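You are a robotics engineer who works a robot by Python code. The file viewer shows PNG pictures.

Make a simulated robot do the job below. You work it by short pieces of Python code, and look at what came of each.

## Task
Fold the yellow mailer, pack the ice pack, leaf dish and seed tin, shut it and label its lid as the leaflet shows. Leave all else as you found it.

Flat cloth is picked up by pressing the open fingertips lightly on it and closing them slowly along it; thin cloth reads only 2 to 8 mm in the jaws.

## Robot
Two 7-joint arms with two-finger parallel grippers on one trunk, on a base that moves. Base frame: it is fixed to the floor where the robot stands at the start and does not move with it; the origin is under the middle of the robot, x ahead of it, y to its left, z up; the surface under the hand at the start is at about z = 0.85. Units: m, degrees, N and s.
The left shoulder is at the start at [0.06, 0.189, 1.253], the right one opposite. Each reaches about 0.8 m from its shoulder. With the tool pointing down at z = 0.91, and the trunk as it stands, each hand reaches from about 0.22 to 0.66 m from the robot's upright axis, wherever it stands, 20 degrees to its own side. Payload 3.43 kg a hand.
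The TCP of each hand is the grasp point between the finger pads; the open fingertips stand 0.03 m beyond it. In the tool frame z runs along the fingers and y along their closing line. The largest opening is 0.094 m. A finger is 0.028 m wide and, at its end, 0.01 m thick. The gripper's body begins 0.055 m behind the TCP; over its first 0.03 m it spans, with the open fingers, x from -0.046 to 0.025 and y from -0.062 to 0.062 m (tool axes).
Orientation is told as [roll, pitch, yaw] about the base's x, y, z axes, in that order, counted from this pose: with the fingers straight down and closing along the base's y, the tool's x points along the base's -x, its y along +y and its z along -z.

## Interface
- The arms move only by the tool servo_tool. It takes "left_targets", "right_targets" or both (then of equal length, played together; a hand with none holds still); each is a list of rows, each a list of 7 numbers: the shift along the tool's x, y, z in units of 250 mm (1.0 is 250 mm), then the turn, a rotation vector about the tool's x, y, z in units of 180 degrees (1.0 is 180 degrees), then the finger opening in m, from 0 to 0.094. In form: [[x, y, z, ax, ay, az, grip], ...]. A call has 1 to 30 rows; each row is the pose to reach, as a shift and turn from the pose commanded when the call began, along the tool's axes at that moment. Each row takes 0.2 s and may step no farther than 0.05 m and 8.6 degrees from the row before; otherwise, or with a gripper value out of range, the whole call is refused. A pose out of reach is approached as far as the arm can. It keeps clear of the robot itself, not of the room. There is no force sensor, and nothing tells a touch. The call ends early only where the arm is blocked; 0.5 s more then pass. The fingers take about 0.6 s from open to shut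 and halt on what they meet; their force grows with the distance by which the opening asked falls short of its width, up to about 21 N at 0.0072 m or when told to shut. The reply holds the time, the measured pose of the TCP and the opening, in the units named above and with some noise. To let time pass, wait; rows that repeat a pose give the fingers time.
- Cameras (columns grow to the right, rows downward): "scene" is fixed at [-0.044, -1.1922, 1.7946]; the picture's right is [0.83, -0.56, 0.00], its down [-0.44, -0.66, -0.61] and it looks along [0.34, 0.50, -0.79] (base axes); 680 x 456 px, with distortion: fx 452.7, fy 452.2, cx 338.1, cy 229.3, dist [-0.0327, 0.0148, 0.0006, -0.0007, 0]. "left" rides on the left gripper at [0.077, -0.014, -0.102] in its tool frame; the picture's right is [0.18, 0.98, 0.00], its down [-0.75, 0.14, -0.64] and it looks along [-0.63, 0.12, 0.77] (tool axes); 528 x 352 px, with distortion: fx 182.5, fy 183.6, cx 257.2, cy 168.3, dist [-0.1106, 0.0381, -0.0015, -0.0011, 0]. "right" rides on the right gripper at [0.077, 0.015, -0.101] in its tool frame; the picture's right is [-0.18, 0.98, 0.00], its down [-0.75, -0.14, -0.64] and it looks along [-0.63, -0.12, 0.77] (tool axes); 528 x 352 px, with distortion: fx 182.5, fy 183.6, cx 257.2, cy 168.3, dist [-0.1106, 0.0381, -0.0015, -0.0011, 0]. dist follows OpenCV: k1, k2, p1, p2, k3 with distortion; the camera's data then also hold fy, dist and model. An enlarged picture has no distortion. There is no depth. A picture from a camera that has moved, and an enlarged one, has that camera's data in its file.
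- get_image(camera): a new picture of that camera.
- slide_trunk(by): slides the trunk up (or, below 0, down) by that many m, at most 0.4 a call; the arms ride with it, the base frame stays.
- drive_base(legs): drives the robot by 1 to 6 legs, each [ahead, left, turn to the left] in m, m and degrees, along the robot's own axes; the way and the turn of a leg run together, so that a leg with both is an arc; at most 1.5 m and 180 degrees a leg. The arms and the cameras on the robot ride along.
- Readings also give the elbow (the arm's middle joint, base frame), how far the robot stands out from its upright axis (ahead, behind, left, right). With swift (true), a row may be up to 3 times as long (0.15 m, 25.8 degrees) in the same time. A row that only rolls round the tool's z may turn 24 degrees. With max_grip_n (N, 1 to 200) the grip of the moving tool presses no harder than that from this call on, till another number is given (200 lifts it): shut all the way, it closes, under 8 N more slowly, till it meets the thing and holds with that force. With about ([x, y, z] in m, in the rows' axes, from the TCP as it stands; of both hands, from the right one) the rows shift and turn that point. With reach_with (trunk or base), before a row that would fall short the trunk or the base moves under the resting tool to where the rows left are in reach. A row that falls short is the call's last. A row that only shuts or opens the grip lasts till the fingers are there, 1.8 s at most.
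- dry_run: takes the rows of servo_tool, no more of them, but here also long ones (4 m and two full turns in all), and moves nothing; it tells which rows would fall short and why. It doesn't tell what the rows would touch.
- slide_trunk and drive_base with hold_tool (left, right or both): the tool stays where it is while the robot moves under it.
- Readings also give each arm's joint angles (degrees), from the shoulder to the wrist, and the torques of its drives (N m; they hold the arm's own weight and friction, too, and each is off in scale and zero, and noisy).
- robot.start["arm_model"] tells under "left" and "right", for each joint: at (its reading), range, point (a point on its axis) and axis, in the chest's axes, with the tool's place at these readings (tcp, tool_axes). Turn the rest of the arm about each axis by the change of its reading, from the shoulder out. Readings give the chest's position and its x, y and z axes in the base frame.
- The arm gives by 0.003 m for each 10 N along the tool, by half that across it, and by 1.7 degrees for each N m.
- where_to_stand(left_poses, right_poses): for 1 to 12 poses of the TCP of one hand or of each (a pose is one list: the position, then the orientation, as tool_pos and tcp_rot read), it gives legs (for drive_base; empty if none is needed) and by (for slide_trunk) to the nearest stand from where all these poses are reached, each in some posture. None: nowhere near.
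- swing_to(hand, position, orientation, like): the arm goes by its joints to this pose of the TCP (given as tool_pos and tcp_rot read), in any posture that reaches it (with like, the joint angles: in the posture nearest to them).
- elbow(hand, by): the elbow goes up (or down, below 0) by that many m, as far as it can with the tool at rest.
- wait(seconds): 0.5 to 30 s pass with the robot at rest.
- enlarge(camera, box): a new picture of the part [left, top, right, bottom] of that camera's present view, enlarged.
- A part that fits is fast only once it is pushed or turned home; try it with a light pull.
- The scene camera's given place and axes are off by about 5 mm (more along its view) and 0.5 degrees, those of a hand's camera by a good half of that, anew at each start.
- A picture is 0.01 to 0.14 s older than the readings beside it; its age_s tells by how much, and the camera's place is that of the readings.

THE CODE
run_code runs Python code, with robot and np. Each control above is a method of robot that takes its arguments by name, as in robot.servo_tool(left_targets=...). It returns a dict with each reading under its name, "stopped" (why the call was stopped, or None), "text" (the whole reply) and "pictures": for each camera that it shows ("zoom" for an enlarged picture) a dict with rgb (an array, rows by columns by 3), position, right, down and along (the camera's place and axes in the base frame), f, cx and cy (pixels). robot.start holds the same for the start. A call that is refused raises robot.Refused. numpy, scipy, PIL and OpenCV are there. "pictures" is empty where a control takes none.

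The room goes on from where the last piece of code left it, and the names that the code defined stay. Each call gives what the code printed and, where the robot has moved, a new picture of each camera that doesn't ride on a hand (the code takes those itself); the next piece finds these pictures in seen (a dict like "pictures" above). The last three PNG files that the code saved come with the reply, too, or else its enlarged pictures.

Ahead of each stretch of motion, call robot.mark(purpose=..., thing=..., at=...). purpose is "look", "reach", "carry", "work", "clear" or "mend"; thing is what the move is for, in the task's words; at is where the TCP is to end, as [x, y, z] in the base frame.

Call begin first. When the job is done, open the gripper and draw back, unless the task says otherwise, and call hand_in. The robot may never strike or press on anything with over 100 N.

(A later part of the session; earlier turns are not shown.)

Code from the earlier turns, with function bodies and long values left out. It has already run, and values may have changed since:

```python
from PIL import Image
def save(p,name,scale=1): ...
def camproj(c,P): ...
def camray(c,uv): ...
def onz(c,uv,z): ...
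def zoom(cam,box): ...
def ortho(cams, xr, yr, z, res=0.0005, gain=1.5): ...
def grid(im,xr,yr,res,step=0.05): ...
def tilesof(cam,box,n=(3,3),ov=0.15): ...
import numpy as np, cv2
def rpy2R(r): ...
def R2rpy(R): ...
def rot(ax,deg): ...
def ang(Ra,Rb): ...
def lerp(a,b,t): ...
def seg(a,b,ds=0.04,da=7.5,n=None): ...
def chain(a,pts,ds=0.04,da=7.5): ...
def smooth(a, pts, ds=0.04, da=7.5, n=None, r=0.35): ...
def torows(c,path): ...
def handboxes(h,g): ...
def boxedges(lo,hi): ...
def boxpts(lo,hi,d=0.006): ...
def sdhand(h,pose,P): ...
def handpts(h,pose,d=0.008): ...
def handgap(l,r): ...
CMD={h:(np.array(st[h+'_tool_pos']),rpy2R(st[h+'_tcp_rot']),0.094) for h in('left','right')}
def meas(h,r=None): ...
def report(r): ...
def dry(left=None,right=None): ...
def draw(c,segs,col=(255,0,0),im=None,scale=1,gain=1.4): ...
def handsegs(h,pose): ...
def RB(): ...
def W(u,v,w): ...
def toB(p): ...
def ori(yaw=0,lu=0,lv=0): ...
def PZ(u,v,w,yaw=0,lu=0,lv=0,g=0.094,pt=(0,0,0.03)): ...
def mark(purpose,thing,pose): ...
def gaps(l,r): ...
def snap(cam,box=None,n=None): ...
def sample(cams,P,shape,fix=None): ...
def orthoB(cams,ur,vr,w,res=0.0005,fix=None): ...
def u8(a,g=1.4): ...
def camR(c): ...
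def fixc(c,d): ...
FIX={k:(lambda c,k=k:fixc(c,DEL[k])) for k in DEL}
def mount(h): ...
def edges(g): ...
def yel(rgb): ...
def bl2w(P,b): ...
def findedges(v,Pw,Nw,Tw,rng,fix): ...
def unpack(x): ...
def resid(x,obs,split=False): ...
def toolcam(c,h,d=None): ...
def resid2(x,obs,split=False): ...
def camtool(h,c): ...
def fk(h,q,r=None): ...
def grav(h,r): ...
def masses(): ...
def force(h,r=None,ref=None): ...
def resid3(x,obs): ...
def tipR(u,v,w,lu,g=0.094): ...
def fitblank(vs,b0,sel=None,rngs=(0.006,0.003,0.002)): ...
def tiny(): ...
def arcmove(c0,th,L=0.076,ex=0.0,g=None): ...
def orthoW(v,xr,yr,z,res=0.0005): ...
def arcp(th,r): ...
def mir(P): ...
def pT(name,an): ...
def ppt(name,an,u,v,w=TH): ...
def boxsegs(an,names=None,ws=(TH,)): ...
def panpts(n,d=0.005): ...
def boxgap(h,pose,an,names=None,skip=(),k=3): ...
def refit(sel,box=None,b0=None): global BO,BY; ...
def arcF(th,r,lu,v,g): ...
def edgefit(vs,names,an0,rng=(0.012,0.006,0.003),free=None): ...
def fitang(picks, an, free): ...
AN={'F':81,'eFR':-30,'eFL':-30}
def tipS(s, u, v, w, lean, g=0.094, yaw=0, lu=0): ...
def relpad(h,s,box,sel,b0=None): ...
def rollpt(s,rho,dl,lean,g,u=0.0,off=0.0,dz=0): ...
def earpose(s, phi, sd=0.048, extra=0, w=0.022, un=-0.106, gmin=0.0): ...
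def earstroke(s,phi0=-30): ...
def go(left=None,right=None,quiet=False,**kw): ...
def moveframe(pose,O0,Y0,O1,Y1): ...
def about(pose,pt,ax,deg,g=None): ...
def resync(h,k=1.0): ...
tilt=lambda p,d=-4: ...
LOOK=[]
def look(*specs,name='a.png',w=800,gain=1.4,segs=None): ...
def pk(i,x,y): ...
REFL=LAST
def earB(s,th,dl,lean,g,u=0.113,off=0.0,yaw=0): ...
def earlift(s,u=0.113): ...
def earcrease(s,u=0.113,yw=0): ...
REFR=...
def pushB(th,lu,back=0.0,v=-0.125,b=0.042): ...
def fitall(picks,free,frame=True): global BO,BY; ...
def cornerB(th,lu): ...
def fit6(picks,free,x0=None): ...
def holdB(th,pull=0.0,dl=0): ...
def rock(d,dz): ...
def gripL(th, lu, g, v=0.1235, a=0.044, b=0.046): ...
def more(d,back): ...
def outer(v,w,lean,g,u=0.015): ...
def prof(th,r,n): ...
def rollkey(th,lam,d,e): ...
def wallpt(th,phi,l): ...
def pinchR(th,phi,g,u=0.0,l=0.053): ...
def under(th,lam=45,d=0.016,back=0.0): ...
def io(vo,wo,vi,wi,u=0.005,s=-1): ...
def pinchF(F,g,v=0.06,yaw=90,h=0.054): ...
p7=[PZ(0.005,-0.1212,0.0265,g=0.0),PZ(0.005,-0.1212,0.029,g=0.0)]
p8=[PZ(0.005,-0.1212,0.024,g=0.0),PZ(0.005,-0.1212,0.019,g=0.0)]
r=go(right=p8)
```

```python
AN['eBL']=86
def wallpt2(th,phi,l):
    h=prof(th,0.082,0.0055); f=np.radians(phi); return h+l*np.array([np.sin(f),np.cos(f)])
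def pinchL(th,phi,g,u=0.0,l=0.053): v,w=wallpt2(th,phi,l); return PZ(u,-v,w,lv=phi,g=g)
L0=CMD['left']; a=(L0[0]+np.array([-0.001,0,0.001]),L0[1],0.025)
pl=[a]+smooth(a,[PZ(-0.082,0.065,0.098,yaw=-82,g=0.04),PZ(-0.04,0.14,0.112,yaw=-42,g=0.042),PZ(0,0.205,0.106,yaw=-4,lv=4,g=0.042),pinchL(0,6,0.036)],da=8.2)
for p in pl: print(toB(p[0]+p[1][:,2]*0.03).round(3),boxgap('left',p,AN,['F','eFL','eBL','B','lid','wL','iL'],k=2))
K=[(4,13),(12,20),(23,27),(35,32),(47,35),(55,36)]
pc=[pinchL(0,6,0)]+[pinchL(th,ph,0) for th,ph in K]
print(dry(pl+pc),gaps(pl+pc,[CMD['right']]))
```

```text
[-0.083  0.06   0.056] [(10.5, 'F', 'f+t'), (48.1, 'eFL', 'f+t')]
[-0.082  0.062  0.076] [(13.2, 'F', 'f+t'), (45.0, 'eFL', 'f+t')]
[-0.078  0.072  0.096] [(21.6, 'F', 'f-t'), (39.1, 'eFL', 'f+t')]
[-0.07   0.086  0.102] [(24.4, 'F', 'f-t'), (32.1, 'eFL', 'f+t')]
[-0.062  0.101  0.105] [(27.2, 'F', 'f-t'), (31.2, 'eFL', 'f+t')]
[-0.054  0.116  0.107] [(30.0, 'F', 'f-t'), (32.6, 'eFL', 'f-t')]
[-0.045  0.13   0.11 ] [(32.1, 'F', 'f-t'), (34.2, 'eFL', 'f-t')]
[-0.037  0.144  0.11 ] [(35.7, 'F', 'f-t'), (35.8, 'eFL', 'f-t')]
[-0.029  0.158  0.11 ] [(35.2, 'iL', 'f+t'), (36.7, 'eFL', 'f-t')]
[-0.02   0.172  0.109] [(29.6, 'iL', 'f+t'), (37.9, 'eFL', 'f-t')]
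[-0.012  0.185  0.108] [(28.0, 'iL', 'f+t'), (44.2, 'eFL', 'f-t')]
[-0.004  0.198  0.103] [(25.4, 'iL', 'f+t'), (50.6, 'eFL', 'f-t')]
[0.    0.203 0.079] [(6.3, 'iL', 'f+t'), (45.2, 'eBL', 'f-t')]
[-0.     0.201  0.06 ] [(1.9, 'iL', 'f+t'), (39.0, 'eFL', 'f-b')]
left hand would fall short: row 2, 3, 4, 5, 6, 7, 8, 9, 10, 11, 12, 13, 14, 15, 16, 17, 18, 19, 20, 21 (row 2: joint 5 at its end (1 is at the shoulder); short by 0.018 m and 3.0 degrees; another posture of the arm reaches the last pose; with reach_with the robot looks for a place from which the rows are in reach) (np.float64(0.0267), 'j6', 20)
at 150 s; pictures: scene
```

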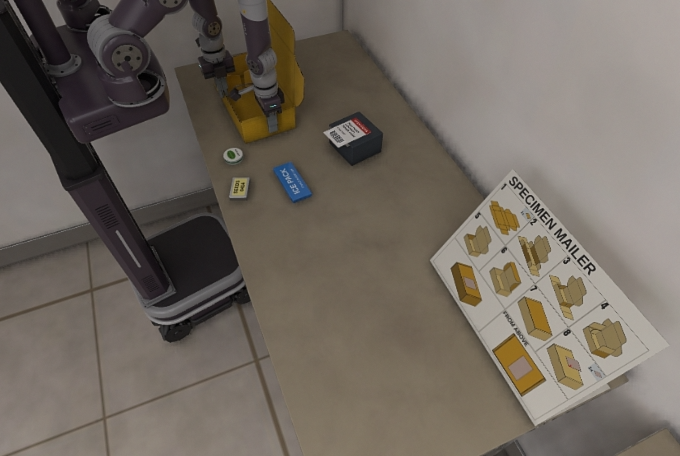

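```python
def outerL(v,w,lean,g,u=0.0): return tipS(1,u,-v,w,lean,g)
def leftpath(lu=14):
    return [a]+smooth(a,[PZ(-0.084,0.065,0.098,yaw=-84,lu=lu,g=0.04),PZ(-0.04,0.14,0.112,yaw=-44,lu=lu*0.8,g=0.042),PZ(0,0.208,0.106,yaw=-4,lv=2,lu=2,g=0.044),pinchL(0,3,0.04)],da=8.2)
for lu in (8,14,20):
    pl=leftpath(lu); print(lu,len(pl),dry(pl+pc))
pl=leftpath(14)
pd_=[PZ(0,0.160,0.110,lv=18,g=0.06),PZ(0,0.185,0.094,lv=-10,g=0.092),outerL(-0.227,0.034,28,0.094),outerL(*under(23,40,0.015,0.006),40,0.094),outerL(*under(53),45,0.094),outerL(*under(91),45,0.094),io(-0.1242,0.036,-0.068,0.051,s=1),PZ(0.005,0.1212,0.022,g=0.012)]
print(dry(pl+pc[::2]+pd_))
```

```text
8 14 left hand would fall short: row 2 (row 2: joint 5 at its end (1 is at the shoulder); short by 0.013 m and 3.0 degrees; another posture of the arm reaches the last pose; with reach_with the robot looks for a place from which the rows are in reach)
14 15 every row is in reach
20 16 every row is in reach
every row is in reach
at 150 s; pictures: scene
```

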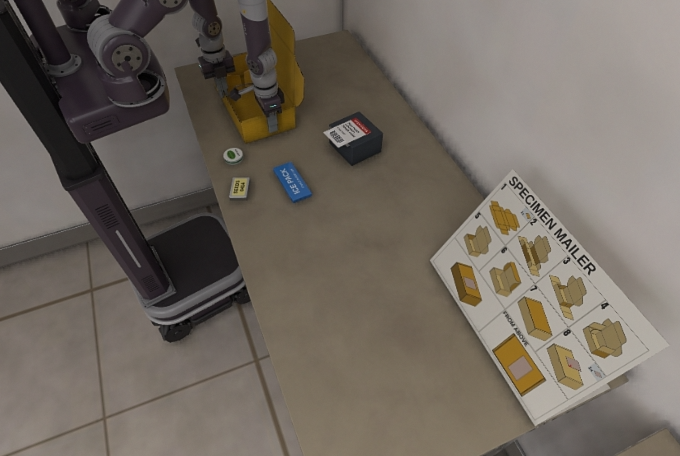

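```python
pl=leftpath(16)
R0=CMD['right']; pr=[(R0[0]+np.array([0,0,0.0012]),R0[1],0.0)]
mark('reach','yellow mailer: left side wall',pl[-1])
r=go(pl,pr*len(pl))
look(('scene',[205,45,335,150]),('scene',[205,45,275,101]),('left',None),('right',None),segs=boxsegs(AN,['base','oR','B','F','eFL','eBL','oL','iL']))
```

```text
t 154.0 stopped None
  left [0.4244 0.134  0.9397] [2.9, 0.3, -7.6] gap 0.0398 | meas-cmd mm [ 0.3 -0.6 -0.5] deg 0.3 
     q [-10.1, 62.3, -11.7, 118.8, -15.2, 11.2, 17.4] tau [0.47, -12.95, -8.23, -1.24, 0.02, 0.01, 0.05]
  right [ 0.3853 -0.1863  0.9024] [0.0, -0.4, -7.8] gap 0.013 | meas-cmd mm [-0.3  0.3  1.9] deg 0.4 
     q [-0.5, 51.5, 18.2, 109.8, 66.5, 0.0, -58.2] tau [-1.02, -8.73, -5.79, -0.65, -0.17, 0.34, -0.01]
at 154 s; pictures: scene, a.png
```

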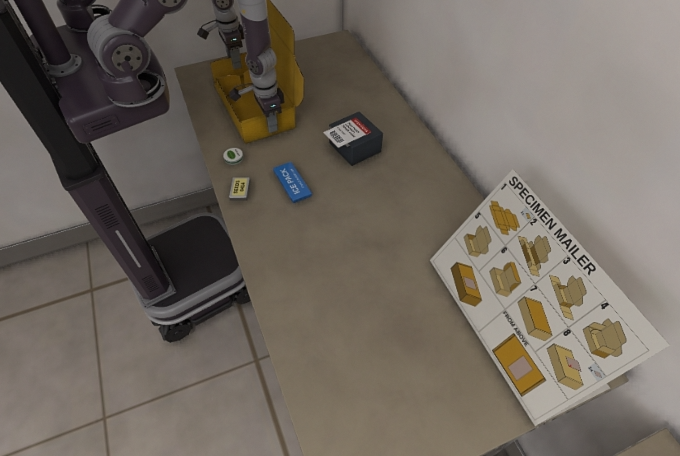

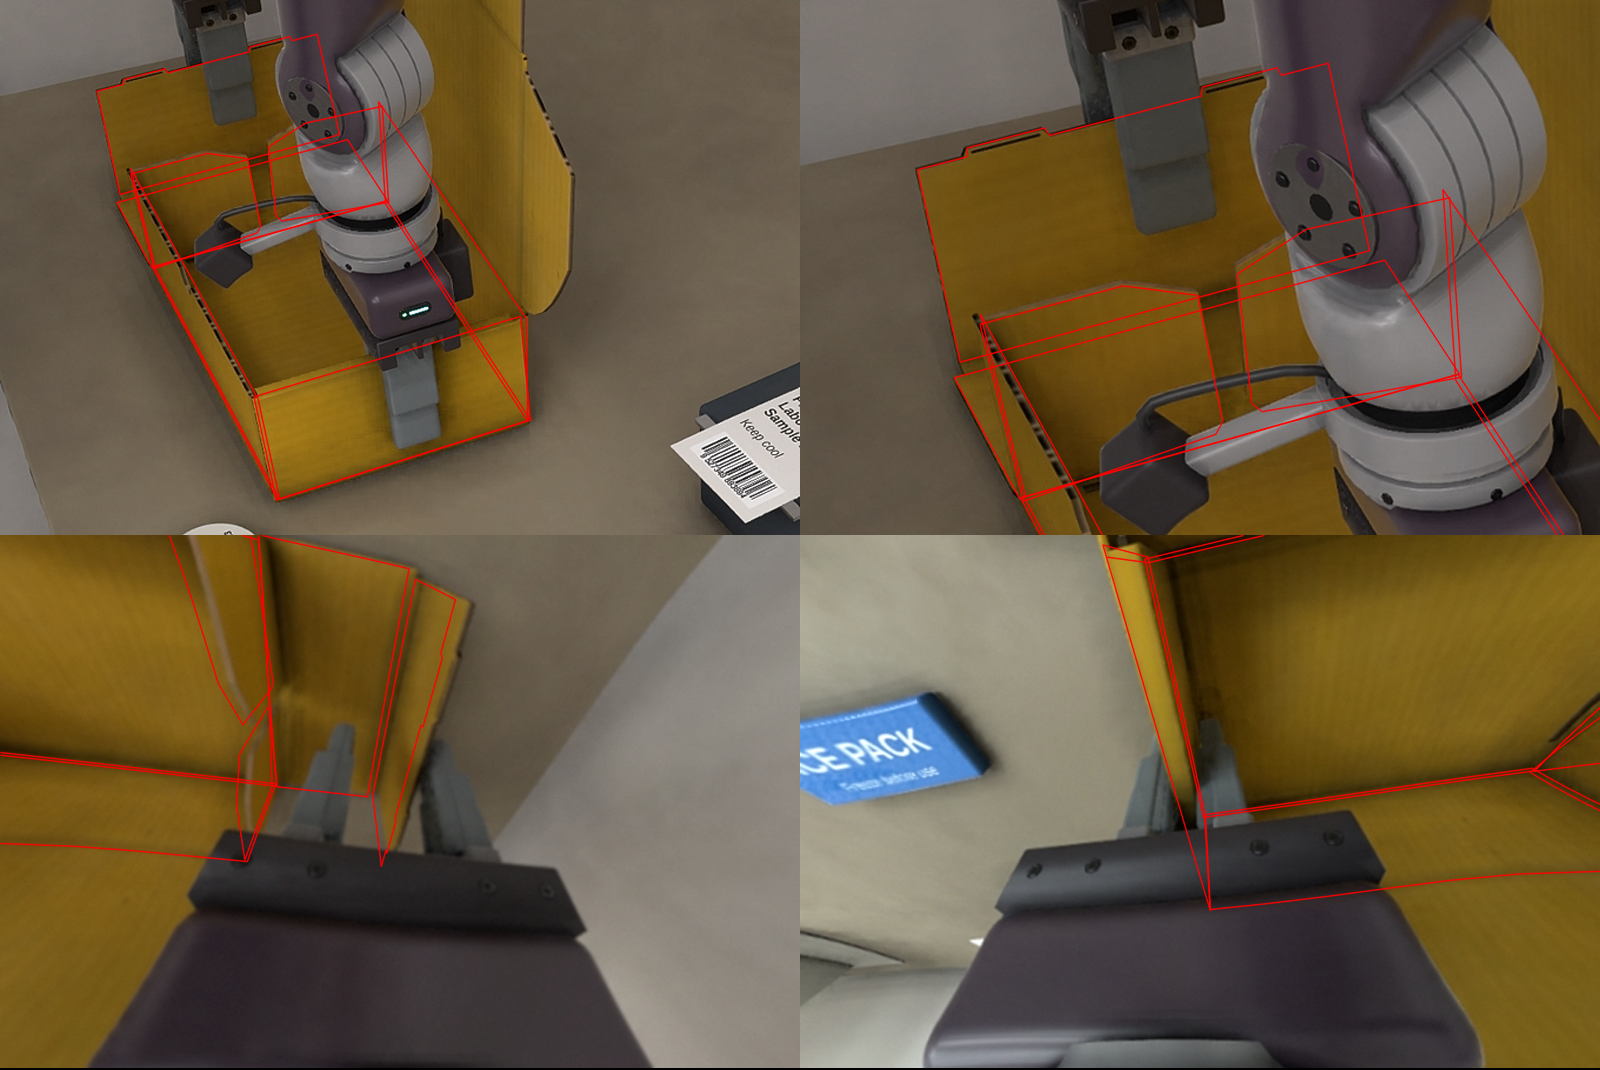

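```python
def sh(p,dv): return (p[0]+RB()@np.array([0,dv,0]),p[1],p[2])
pc=[sh(pinchL(0,3,0),0.002),sh(pinchL(0,5,0),0.002)]+[sh(pinchL(th,ph,0),0.0015) for th,ph in [(4,12),(12,19.5),(23,26),(35,31),(47,34),(55,35),(57,35)]]
pd=smooth(pc[-1],[PZ(0,0.161,0.110,lv=17,g=0.06),PZ(0,0.187,0.094,lv=-10,g=0.092)],da=8)
print(dry(pc+pd),gaps(pc+pd,[CMD['right']]))
mark('work','yellow mailer: left side wall',pd[-1])
r=go(left=pc+pd)
AN.update(oL=23,sL=42,iL=40)
look(('scene',[205,35,335,140]),('scene',[205,35,275,91]),('left',None),('right',None),segs=boxsegs(AN,['base','oR','B','F','eFL','eBL','oL','iL']))
```

```text
every row is in reach (np.float64(0.0317), 'j6', 8)
t 157.7 stopped None
  left [0.4238 0.1239 0.9726] [-9.8, 0.3, -7.5] gap 0.0914 | meas-cmd mm [ 1.1 -0.7 -1.2] deg 0.4 
     q [-4.7, 55.6, -9.1, 119.6, 34.7, 17.4, -36.4] tau [0.21, -13.25, -8.16, -1.1, 0.03, 0.16, 0.1]
  right [ 0.3853 -0.1861  0.9024] [0.0, -0.5, -7.8] gap 0.013 | meas-cmd mm [-0.3  0.5  1.9] deg 0.5 
     q [-0.6, 51.2, 18.8, 109.4, 66.5, -0.1, -58.2] tau [-0.96, -9.64, -6.11, -0.97, -0.08, 0.16, 0.09]
at 158 s; pictures: scene, a.png
```

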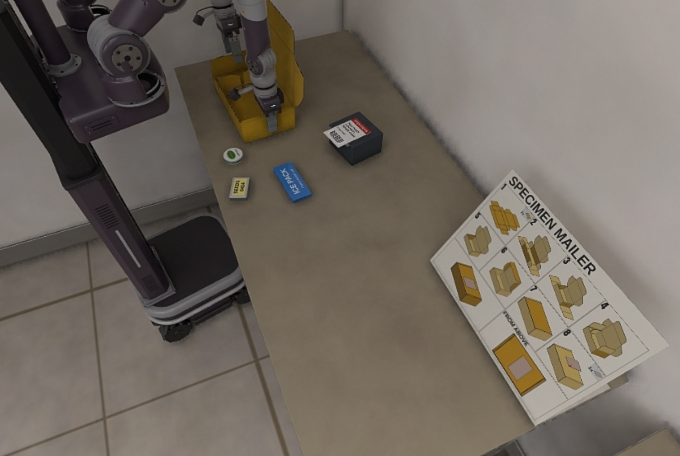

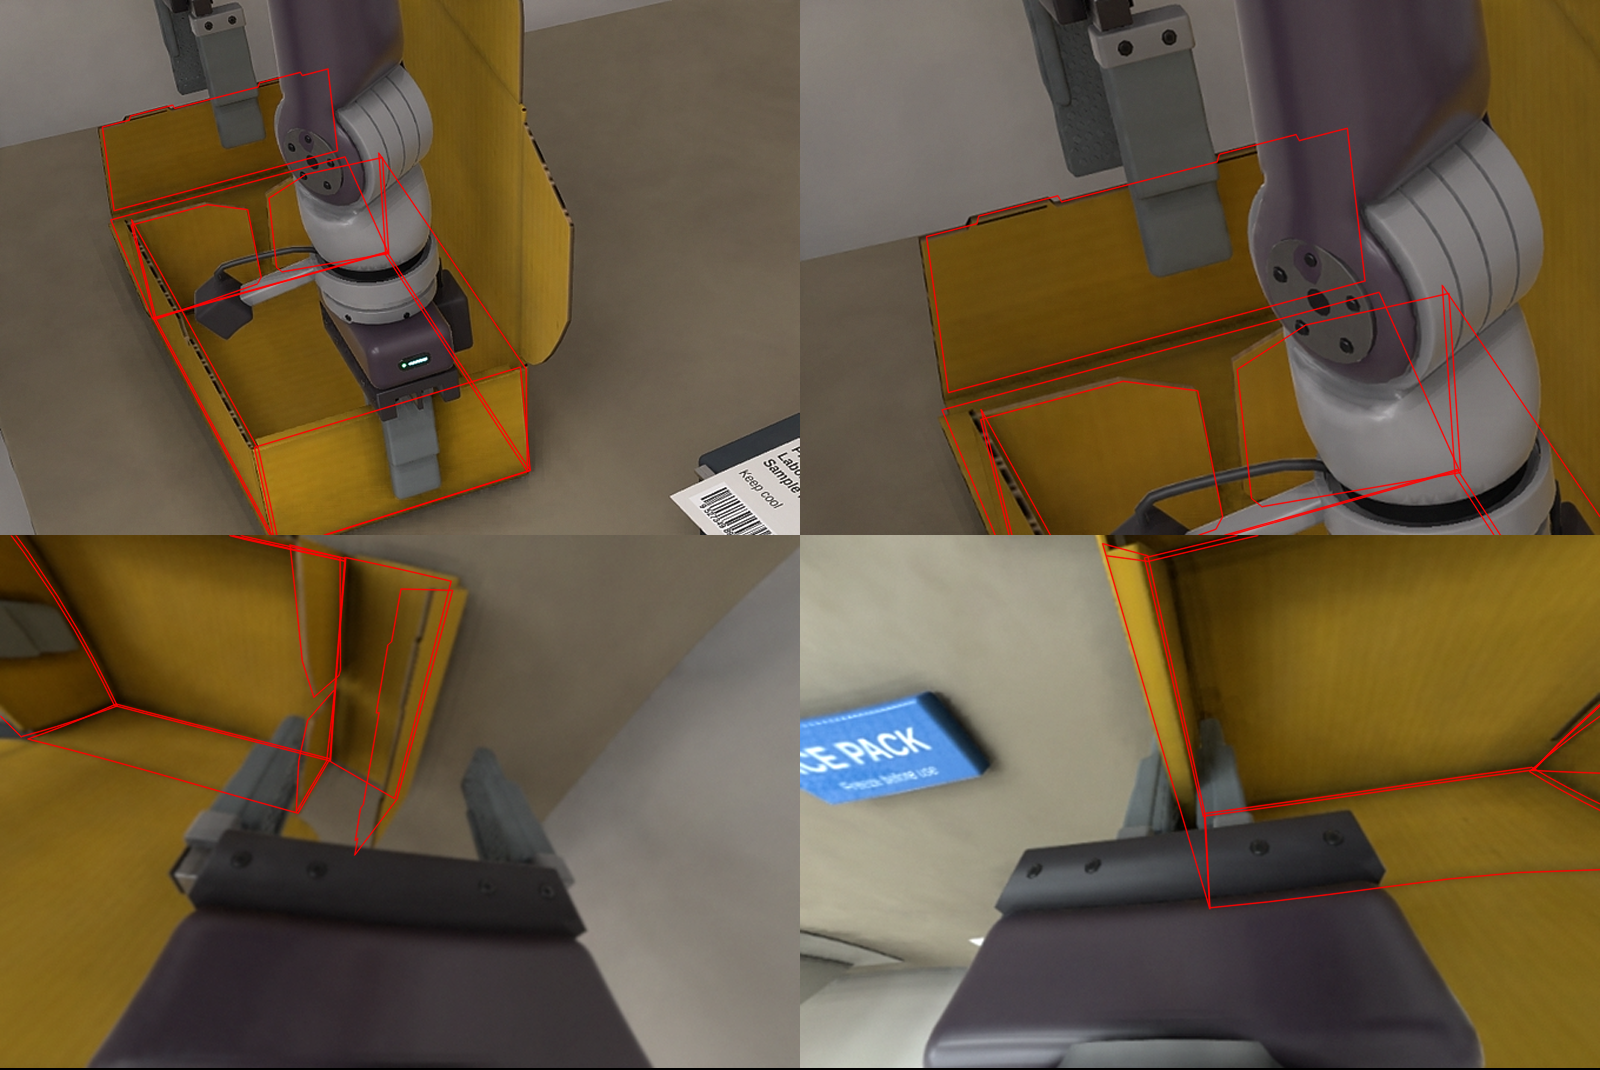

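```python
P=[pk(1,942,411)+('oL',(-0.0825,0.2028,0.003)),pk(1,920,237)+('iL',(-0.0757,0.2839,0.0)),pk(2,459,578)+('oL',(-0.0825,0.2028,0.0)),pk(2,431,590)+('iL',(-0.0757,0.2839,0.0015)),
   pk(1,972,410)+('F',(-0.158,0.1235,0.0))]
fitall(P,['oL','sL','iL','F'],frame=False)
A=dict(AN)
way=[outerL(-0.229,0.032,28,0.094),outerL(*under(20,40,0.013,0.006),40,0.094)]
p2=smooth(CMD['left'],way,da=8)[:-1]+[way[-1]]
ths=[28,40,53,65,76,85,90,91]
p3=[sh(outerL(*under(th),45,0.094,u=0.005*i/7),0.001) for i,th in enumerate(ths)]
for p in p2: print(toB(p[0]+p[1]@[0,p[2]/2,0.03]).round(3),boxgap('left',p,AN,['iL','oL','eFL','eBL','B','F','lid','wL'],k=3))
for p,th in zip(p3,ths):
    A=dict(AN); A['oL']=th; print(th,toB(p[0]+p[1]@[0,p[2]/2,0.03]).round(3),boxgap('left',p,A,['iL','oL','B','F','lid','wL'],k=3),'wrist y',(p[0]-0.205*p[1][:,2]).round(3))
print(dry(p2+p3))
```

```text
frame [ 0.3969 -0.0658  0.8503] -7.72 {'oL': 21.1, 'sL': -22.4, 'iL': 103.0, 'F': 90.1} res mm [ 0.1  1.   0.2  0.  -5.5  4.2 -0.2  5.6  0.1  0.4]
[0.    0.232 0.074] [(30.0, 'eBL', 'f-t'), (31.4, 'eFL', 'f-t'), (34.4, 'iL', 'f+t')]
[0.    0.231 0.052] [(21.8, 'eBL', 'f-t'), (23.2, 'eFL', 'f-t'), (28.6, 'iL', 'f+t')]
[-0.     0.225  0.032] [(14.9, 'eBL', 'f-t'), (16.3, 'eFL', 'f-t'), (18.9, 'iL', 'f+t')]
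[-0.     0.206  0.019] [(6.6, 'iL', 'f+t'), (7.6, 'eBL', 'f-t'), (9.7, 'eFL', 'f-t')]
[-0.     0.196  0.013] [(2.8, 'iL', 'f+t'), (7.0, 'eBL', 'f-t'), (7.8, 'oL', 'f+t')]
28 [0.    0.185 0.026] [(-2.6, 'iL', 'f+t'), (1.0, 'oL', 'f+t'), (48.4, 'wL', 'motor')] wrist y [0.44  0.249 1.076]
40 [0.001 0.176 0.04 ] [(-1.3, 'iL', 'f+t'), (0.8, 'oL', 'f+t'), (45.2, 'wL', 'motor')] wrist y [0.439 0.24  1.09 ]
53 [0.001 0.165 0.051] [(0.9, 'oL', 'f+t'), (2.5, 'iL', 'f+t'), (44.5, 'wL', 'motor')] wrist y [0.438 0.229 1.101]
65 [0.002 0.154 0.058] [(1.3, 'oL', 'f+t'), (6.6, 'iL', 'f+t'), (43.4, 'wL', 'motor')] wrist y [0.438 0.218 1.108]
76 [0.003 0.142 0.063] [(1.6, 'oL', 'f+t'), (10.2, 'iL', 'f+t'), (42.2, 'wL', 'motor')] wrist y [0.437 0.207 1.112]
85 [0.004 0.133 0.064] [(1.8, 'oL', 'f+t'), (12.8, 'iL', 'f+t'), (41.0, 'wL', 'motor')] wrist y [0.436 0.197 1.114]
90 [0.004 0.127 0.065] [(1.9, 'oL', 'f+t'), (14.1, 'iL', 'f+t'), (40.2, 'wL', 'motor')] wrist y [0.436 0.191 1.115]
91 [0.005 0.126 0.065] [(1.9, 'oL', 'f+t'), (14.4, 'iL', 'f+t'), (39.5, 'wL', 'motor')] wrist y [0.437 0.19  1.115]
every row is in reach
at 158 s; pictures: scene
```

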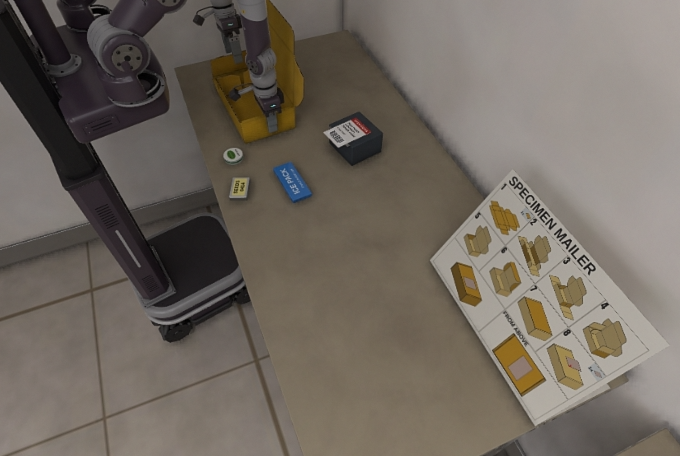

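```python
AN.update(sL=35,iL=42,oL=20.5)
hs=[s for s in handsegs('left',meas('left'))][:48]
look(('scene',[205,30,275,86]),('left',[150,0,390,200]),segs=hs+boxsegs(AN,['base','oL','sL','iL','eFL','eBL']))
```

```text
at 158 s; pictures: a.png
```

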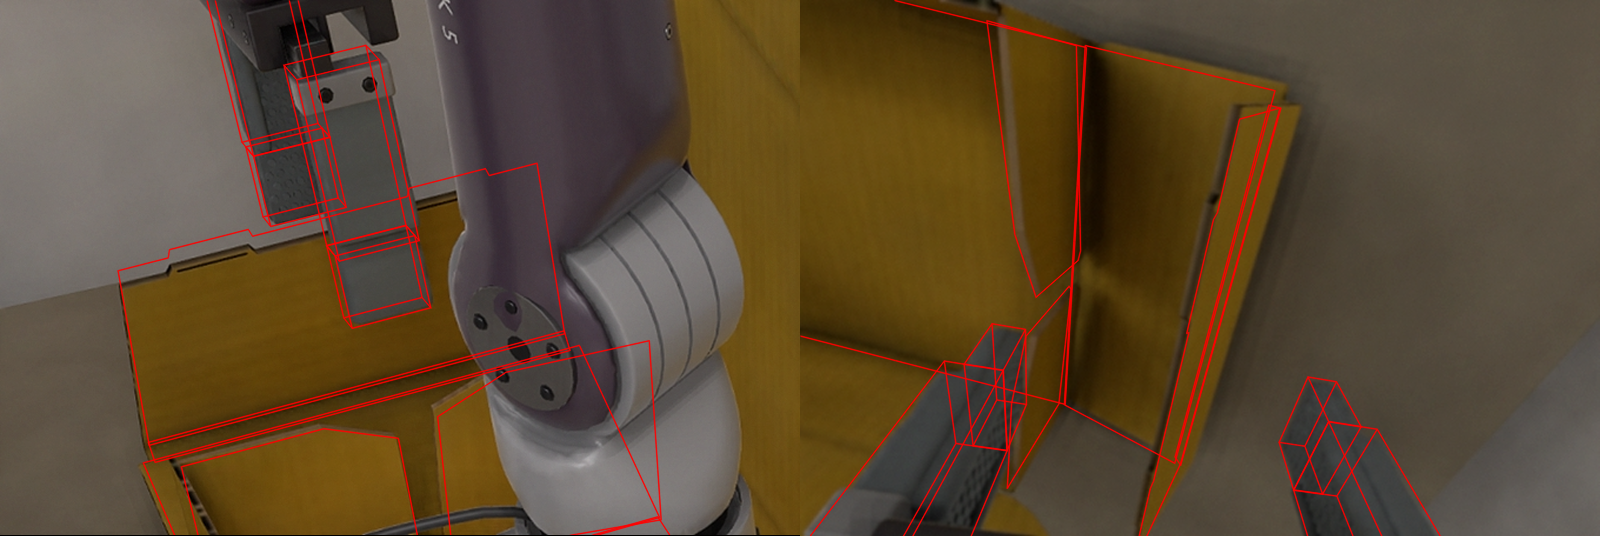

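```python
way=[outerL(-0.233,0.031,28,0.094),sh(outerL(*under(20,40,0.013,0.006),40,0.094),0.003)]
p2=smooth(CMD['left'],way,da=8)[:-1]+[way[-1]]
p3=[sh(outerL(*under(th),45,0.094,u=0.003*i/7),0.001) for i,th in enumerate([28,40,53,65,76,85,90,91.5])]
mark('work','yellow mailer: left side wall',p3[-1])
r=go(left=p2+p3)
print(force('right',ref=REFR),force('left',ref=REFL))
AN.update(oL=90,eFL=90,eBL=90,sL=45,iL=35)
look(('scene',[205,45,335,150]),('scene',[208,55,278,111]),('left',None),('right',None),segs=boxsegs(AN,['base','oR','B','F','eFL','eBL','oL','iL']))
```

```text
t 160.7 stopped None
  left [0.4155 0.0495 0.9701] [-44.5, 0.1, -7.6] gap 0.0928 | meas-cmd mm [0.4 3.3 0.5] deg 0.5 
     q [0.3, 63.0, -3.1, 111.0, 73.3, 46.4, -77.5] tau [-2.43, -12.57, -7.82, -1.12, 0.69, 2.24, 0.05]
  right [ 0.3856 -0.1858  0.9023] [0.0, -0.5, -7.9] gap 0.013 | meas-cmd mm [0.  0.8 1.8] deg 0.5 
     q [-0.5, 51.2, 18.8, 109.4, 66.5, 0.0, -58.1] tau [-1.94, -9.61, -5.58, -0.86, -0.16, 0.58, -0.03]
[-0.3 -5.  11.4] [-1.4 10.2  0.2]
at 161 s; pictures: scene, a.png
```

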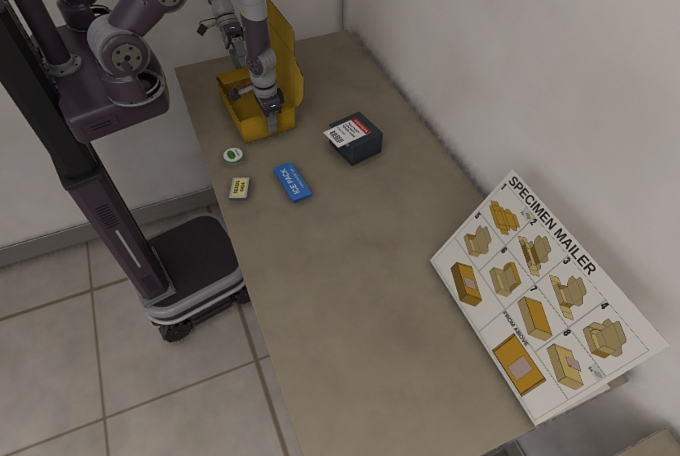

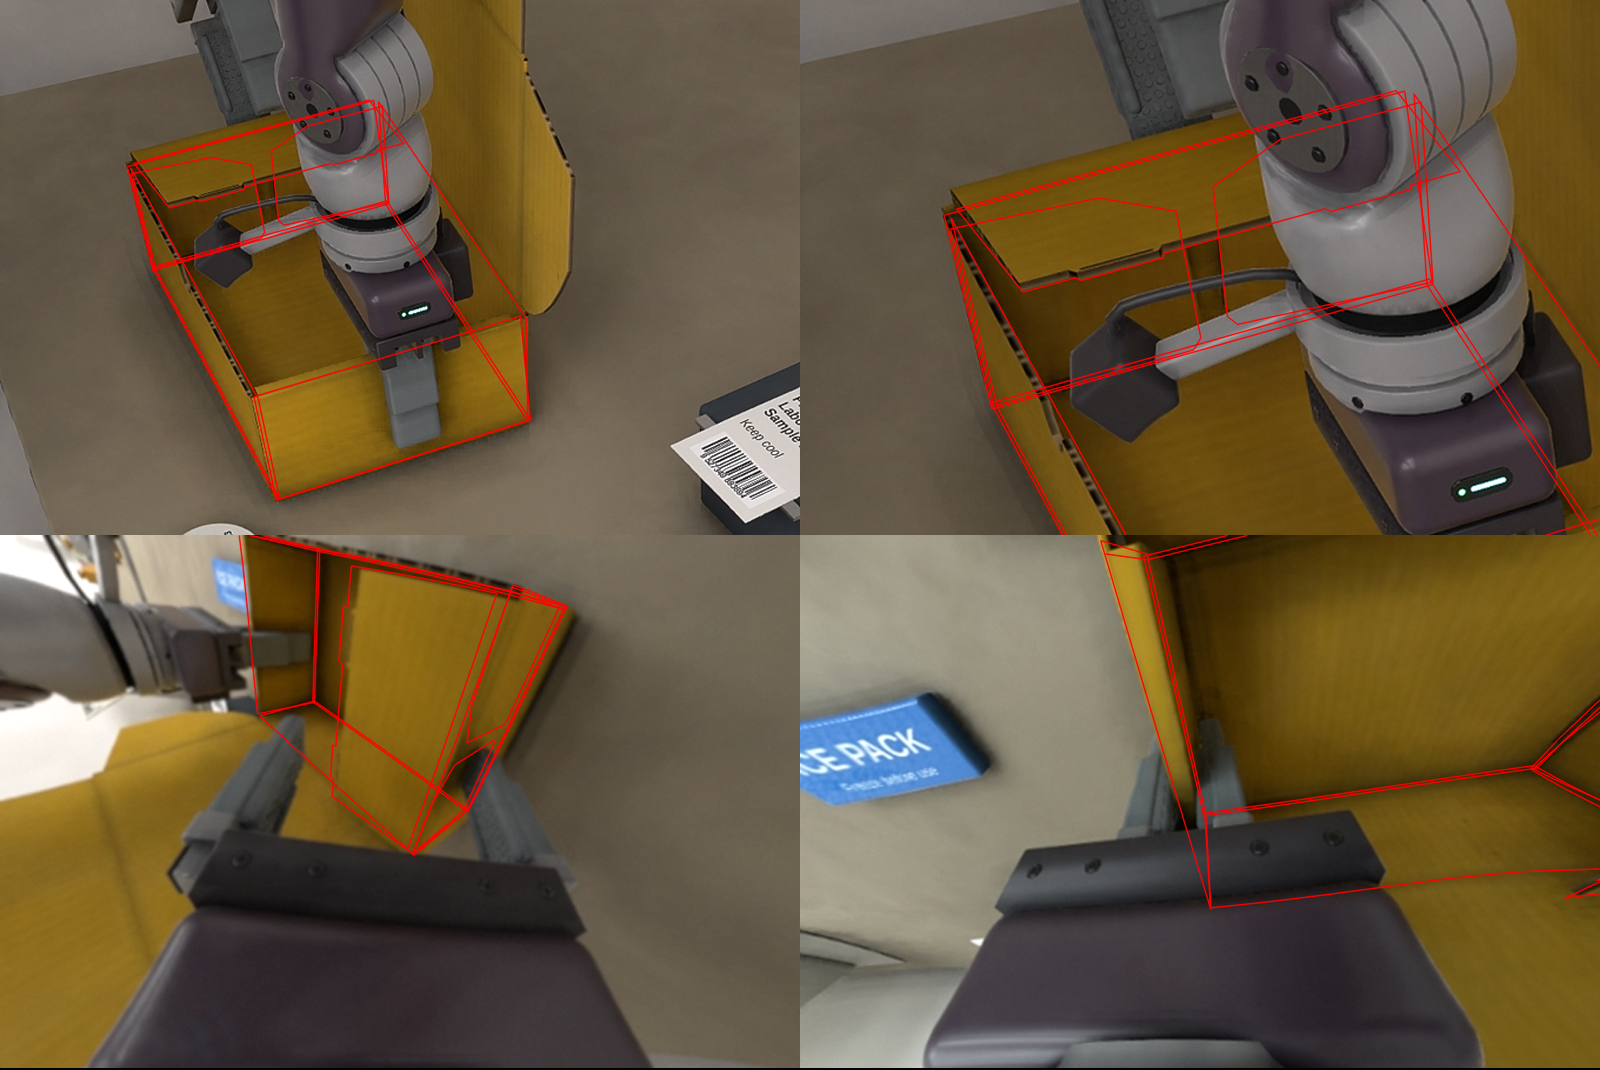

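```python
DV=0.003
rows=[(-0.1250,0.058,-0.058,0.113),(-0.1250,0.052,-0.060,0.097),(-0.1250,0.046,-0.0626,0.081),(-0.1250,0.041,-0.0645,0.067),(-0.1252,0.036,-0.069,0.0535),(-0.1255,0.032,-0.0776,0.042),(-0.126,0.029,-0.089,0.0335),(-0.1265,0.028,-0.100,0.029)]
p5=[sh(io(*q,u=0.002,s=1),DV) for q in rows]+[sh(PZ(0.002,0.1195,0.028,g=0.014),DV),sh(PZ(0.002,0.1212,0.029,g=0.0),DV),sh(PZ(0.002,0.1212,0.029,g=0.0),DV)]
print(dry(p5),gaps(p5,[CMD['right']]))
mark('work','yellow mailer: left inner wall',p5[-1])
r=go(left=p5[:5])
print(force('right',ref=REFR),force('left',ref=REFL))
if not r['stopped'] and np.linalg.norm(meas('left')[0]-CMD['left'][0])<0.004:
    r=go(left=p5[5:])
    print(force('right',ref=REFR),force('left',ref=REFL))
AN.update(sL=90,iL=90)
look(('scene',[205,45,335,150]),('scene',[208,55,278,111]),('left',None),('right',None),segs=[])
```

```text
every row is in reach (np.float64(0.1245), 'f-t', 0)
t 162.4 stopped None
  left [0.4145 0.041  0.9234] [-17.2, 0.1, -7.7] gap 0.0591 | meas-cmd mm [ 1.  -0.9 -0.3] deg 0.1 
     q [-13.5, 62.4, -3.2, 111.8, 67.7, 18.6, -60.3] tau [-0.16, -12.97, -7.72, -0.8, 0.24, 0.57, 0.09]
  right [ 0.3844 -0.1877  0.9019] [-0.1, -0.5, -7.9] gap 0.013 | meas-cmd mm [-1.2 -1.1  1.4] deg 0.5 
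     q [-0.5, 51.9, 17.5, 110.2, 66.5, -0.3, -58.1] tau [-1.8, -10.64, -5.62, -1.55, -0.12, 0.51, 0.04]
[-1.4 -5.1 11.3] [0.2 2.5 2.1]
t 164.2 stopped None
  left [0.4158 0.0561 0.9095] [-0.5, 0.1, -7.8] gap 0.0142 | meas-cmd mm [ 0.2 -0.9  0.2] deg 0.5 
     q [-20.2, 66.9, -9.6, 113.0, 2.9, 9.7, 9.5] tau [1.07, -13.52, -8.12, -1.23, 0.07, -0.06, 0.16]
  right [ 0.3866 -0.1865  0.903 ] [0.1, -0.4, -7.8] gap 0.013 | meas-cmd mm [1.  0.1 2.5] deg 0.4 
     q [-0.5, 51.7, 17.9, 109.9, 66.5, 0.1, -58.2] tau [-0.33, -10.44, -6.7, -1.23, -0.15, -0.21, -0.03]
[-1.5 -1.1  8.5] [-0.9 -1.2  1.7]
at 165 s; pictures: scene, a.png
```

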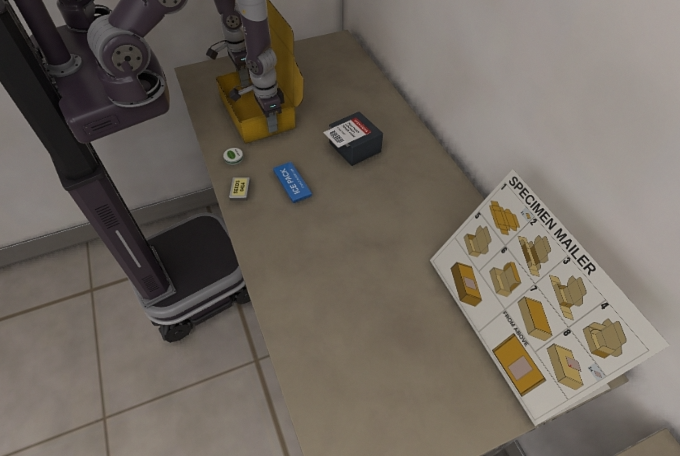

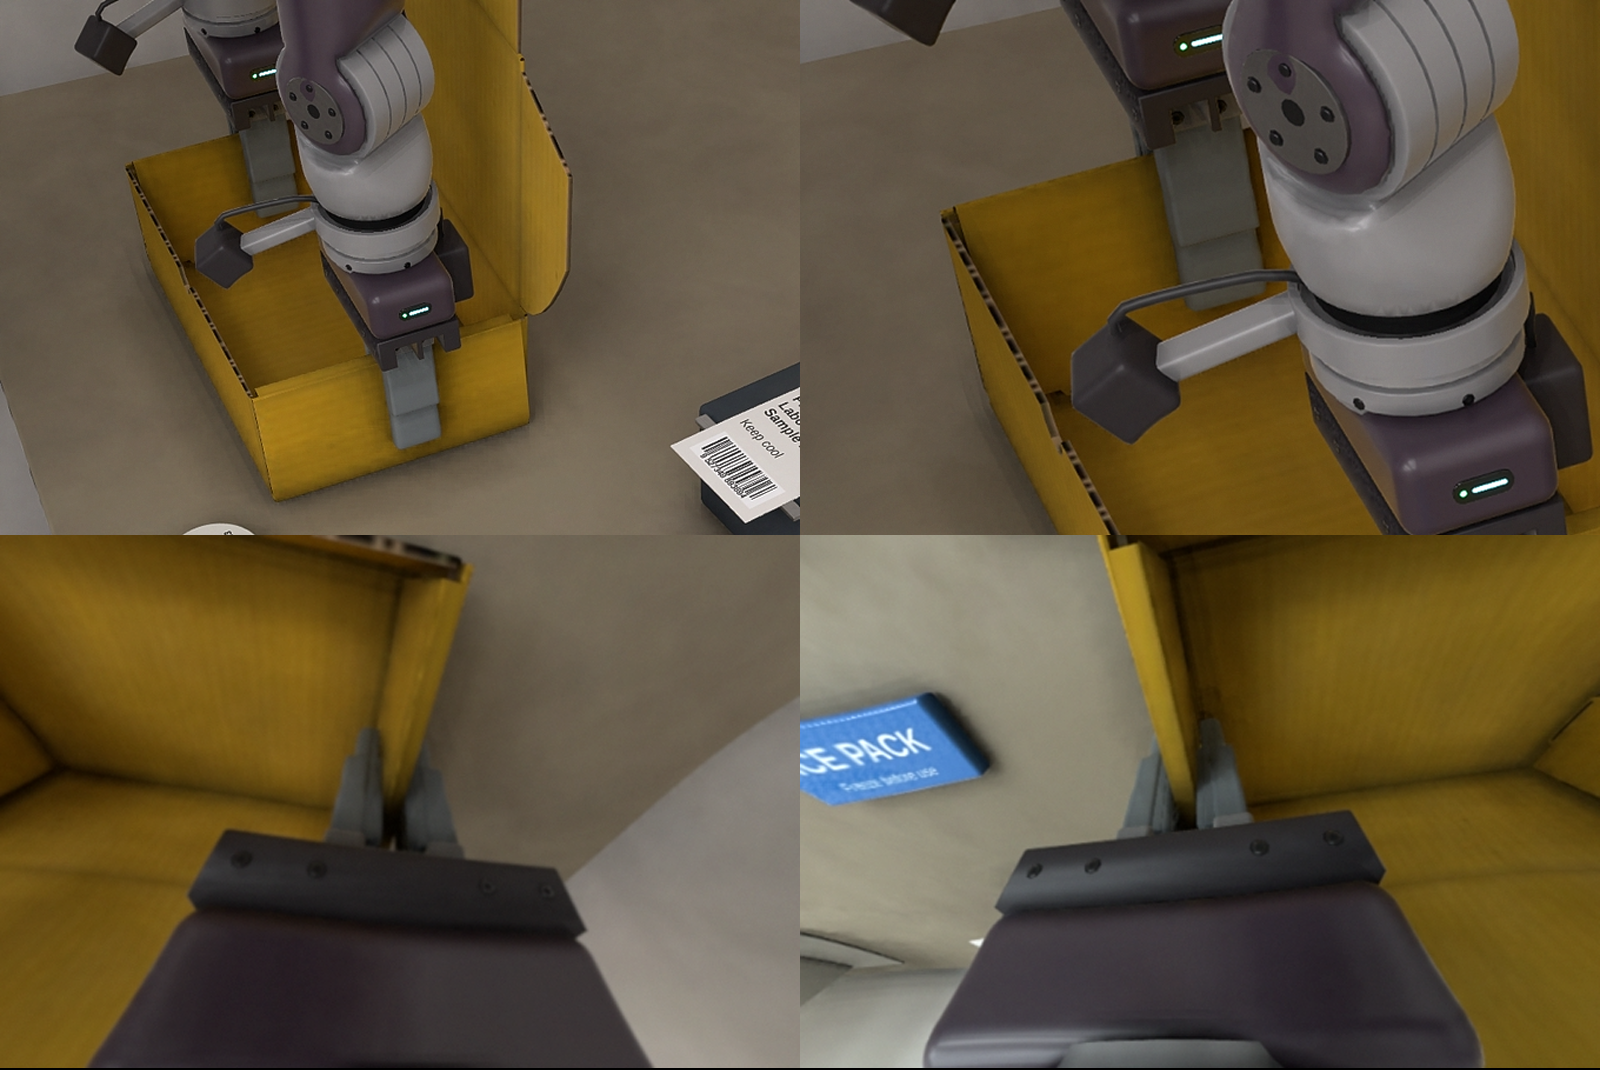

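```python
look(('scene',[222,76,246,94]),('right',[440,70,528,170]),('left',[0,80,110,190]),('left',[220,0,330,150]),segs=[],gain=2.2)
```

```text
at 165 s; pictures: a.png
```

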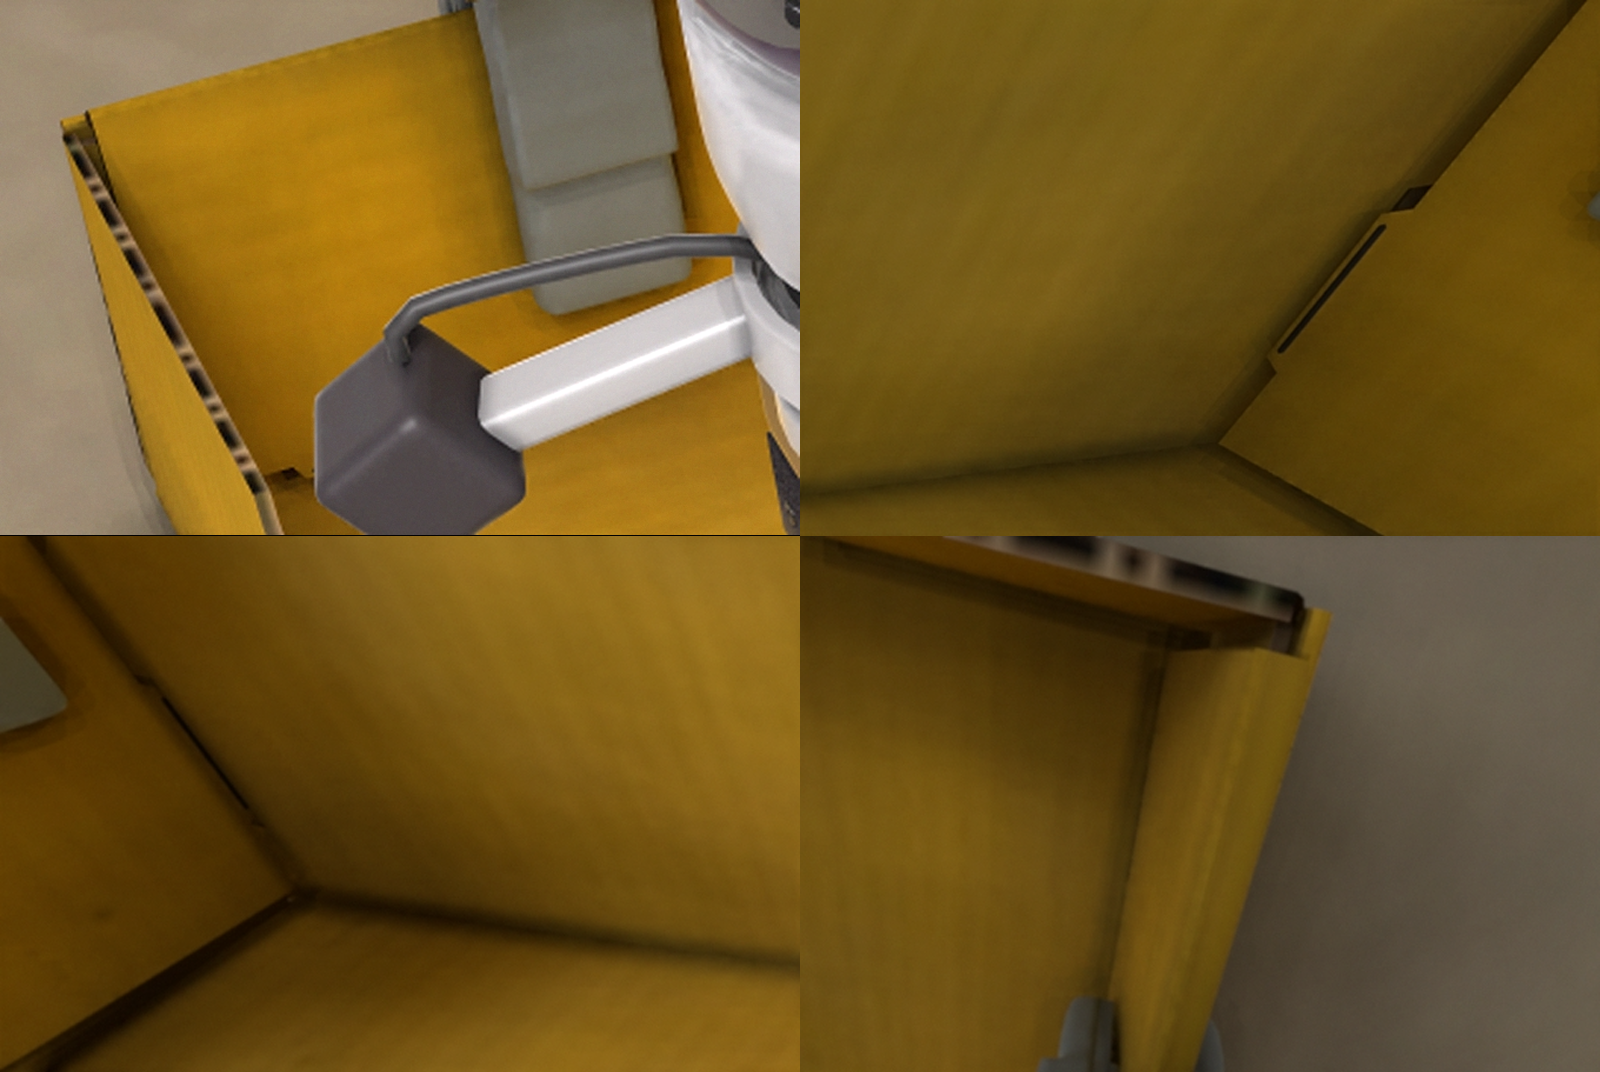

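```python
def tiles(specs,name='a.png',w=800,g=1.0):
    ims=[]; LOOK.clear()
    for cam,box in specs:
        z=zoom(cam,box); a=z['rgb'].astype(float); sc=w/a.shape[1]
        a=np.clip(a*(200/np.percentile(a.max(2),90)),0,255)
        import cv2
        ims.append(cv2.resize(a.astype(np.uint8),None,fx=sc,fy=sc,interpolation=cv2.INTER_CUBIC)); LOOK.append([FIX[cam](z),sc])
    h=max(i.shape[0] for i in ims); ims=[np.pad(i,((0,h-i.shape[0]),(0,w-i.shape[1]),(0,0))) for i in ims]
    for i,l in enumerate(LOOK): l.append(np.array([(i%2)*w,(i//2)*h]))
    if len(ims)>2 and len(ims)%2: ims.append(ims[0]*0)
    Image.fromarray(np.vstack([np.hstack(ims[i:i+2]) for i in range(0,len(ims),2)])).save(name)
tiles([('right',[478,98,528,160]),('left',[0,98,50,160])])
```

```text
at 165 s; pictures: a.png
```

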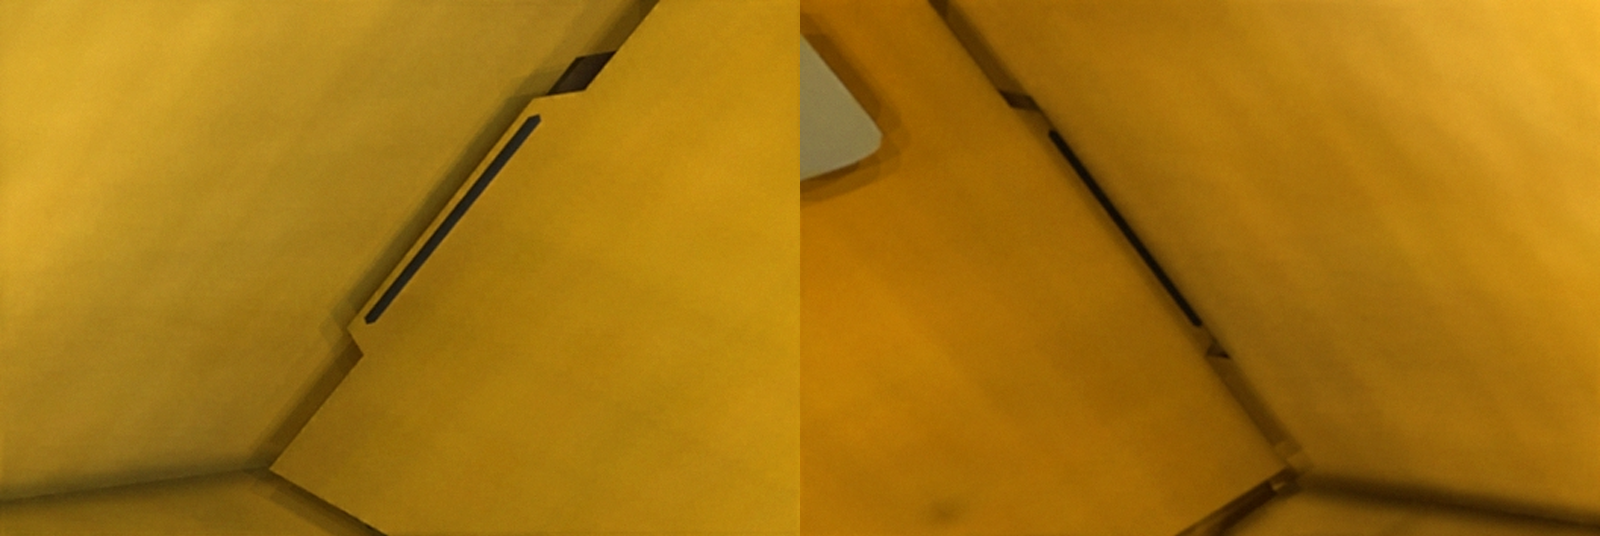

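```python
VL=0.1212+0.0022
p7=[PZ(0.002,VL,0.027,g=0.018),PZ(0.002,VL,0.012,g=0.018),PZ(0.002,VL,0.011,g=0.0),PZ(0.002,VL,0.0115,g=0.0)]
mark('work','yellow mailer: left tabs',p7[-1])
r=go(left=p7)
print(force('right',ref=REFR),force('left',ref=REFL))
tiles([('right',[478,98,528,160]),('scene',[222,76,246,94])])
```

```text
t 165.7 stopped None
  left [0.4178 0.0561 0.9008] [-0.4, -0.2, -8.0] gap 0.013 | meas-cmd mm [ 2.3 -0.1  9. ] deg 0.5 
     q [-20.2, 68.4, -9.2, 111.5, 2.1, 9.0, 10.1] tau [-1.16, -5.49, -2.61, 0.04, 0.1, -0.43, 0.24]
  right [ 0.3864 -0.1867  0.9029] [0.0, -0.5, -7.8] gap 0.013 | meas-cmd mm [ 0.8 -0.1  2.4] deg 0.5 
     q [-0.5, 52.7, 16.5, 110.4, 66.5, -0.1, -58.1] tau [-0.99, -9.35, -3.46, -0.21, -0.19, 0.61, -0.05]
[ 1.1 -3.3 13.4] [-1.1  4.7 26.1]
at 166 s; pictures: scene, a.png
```

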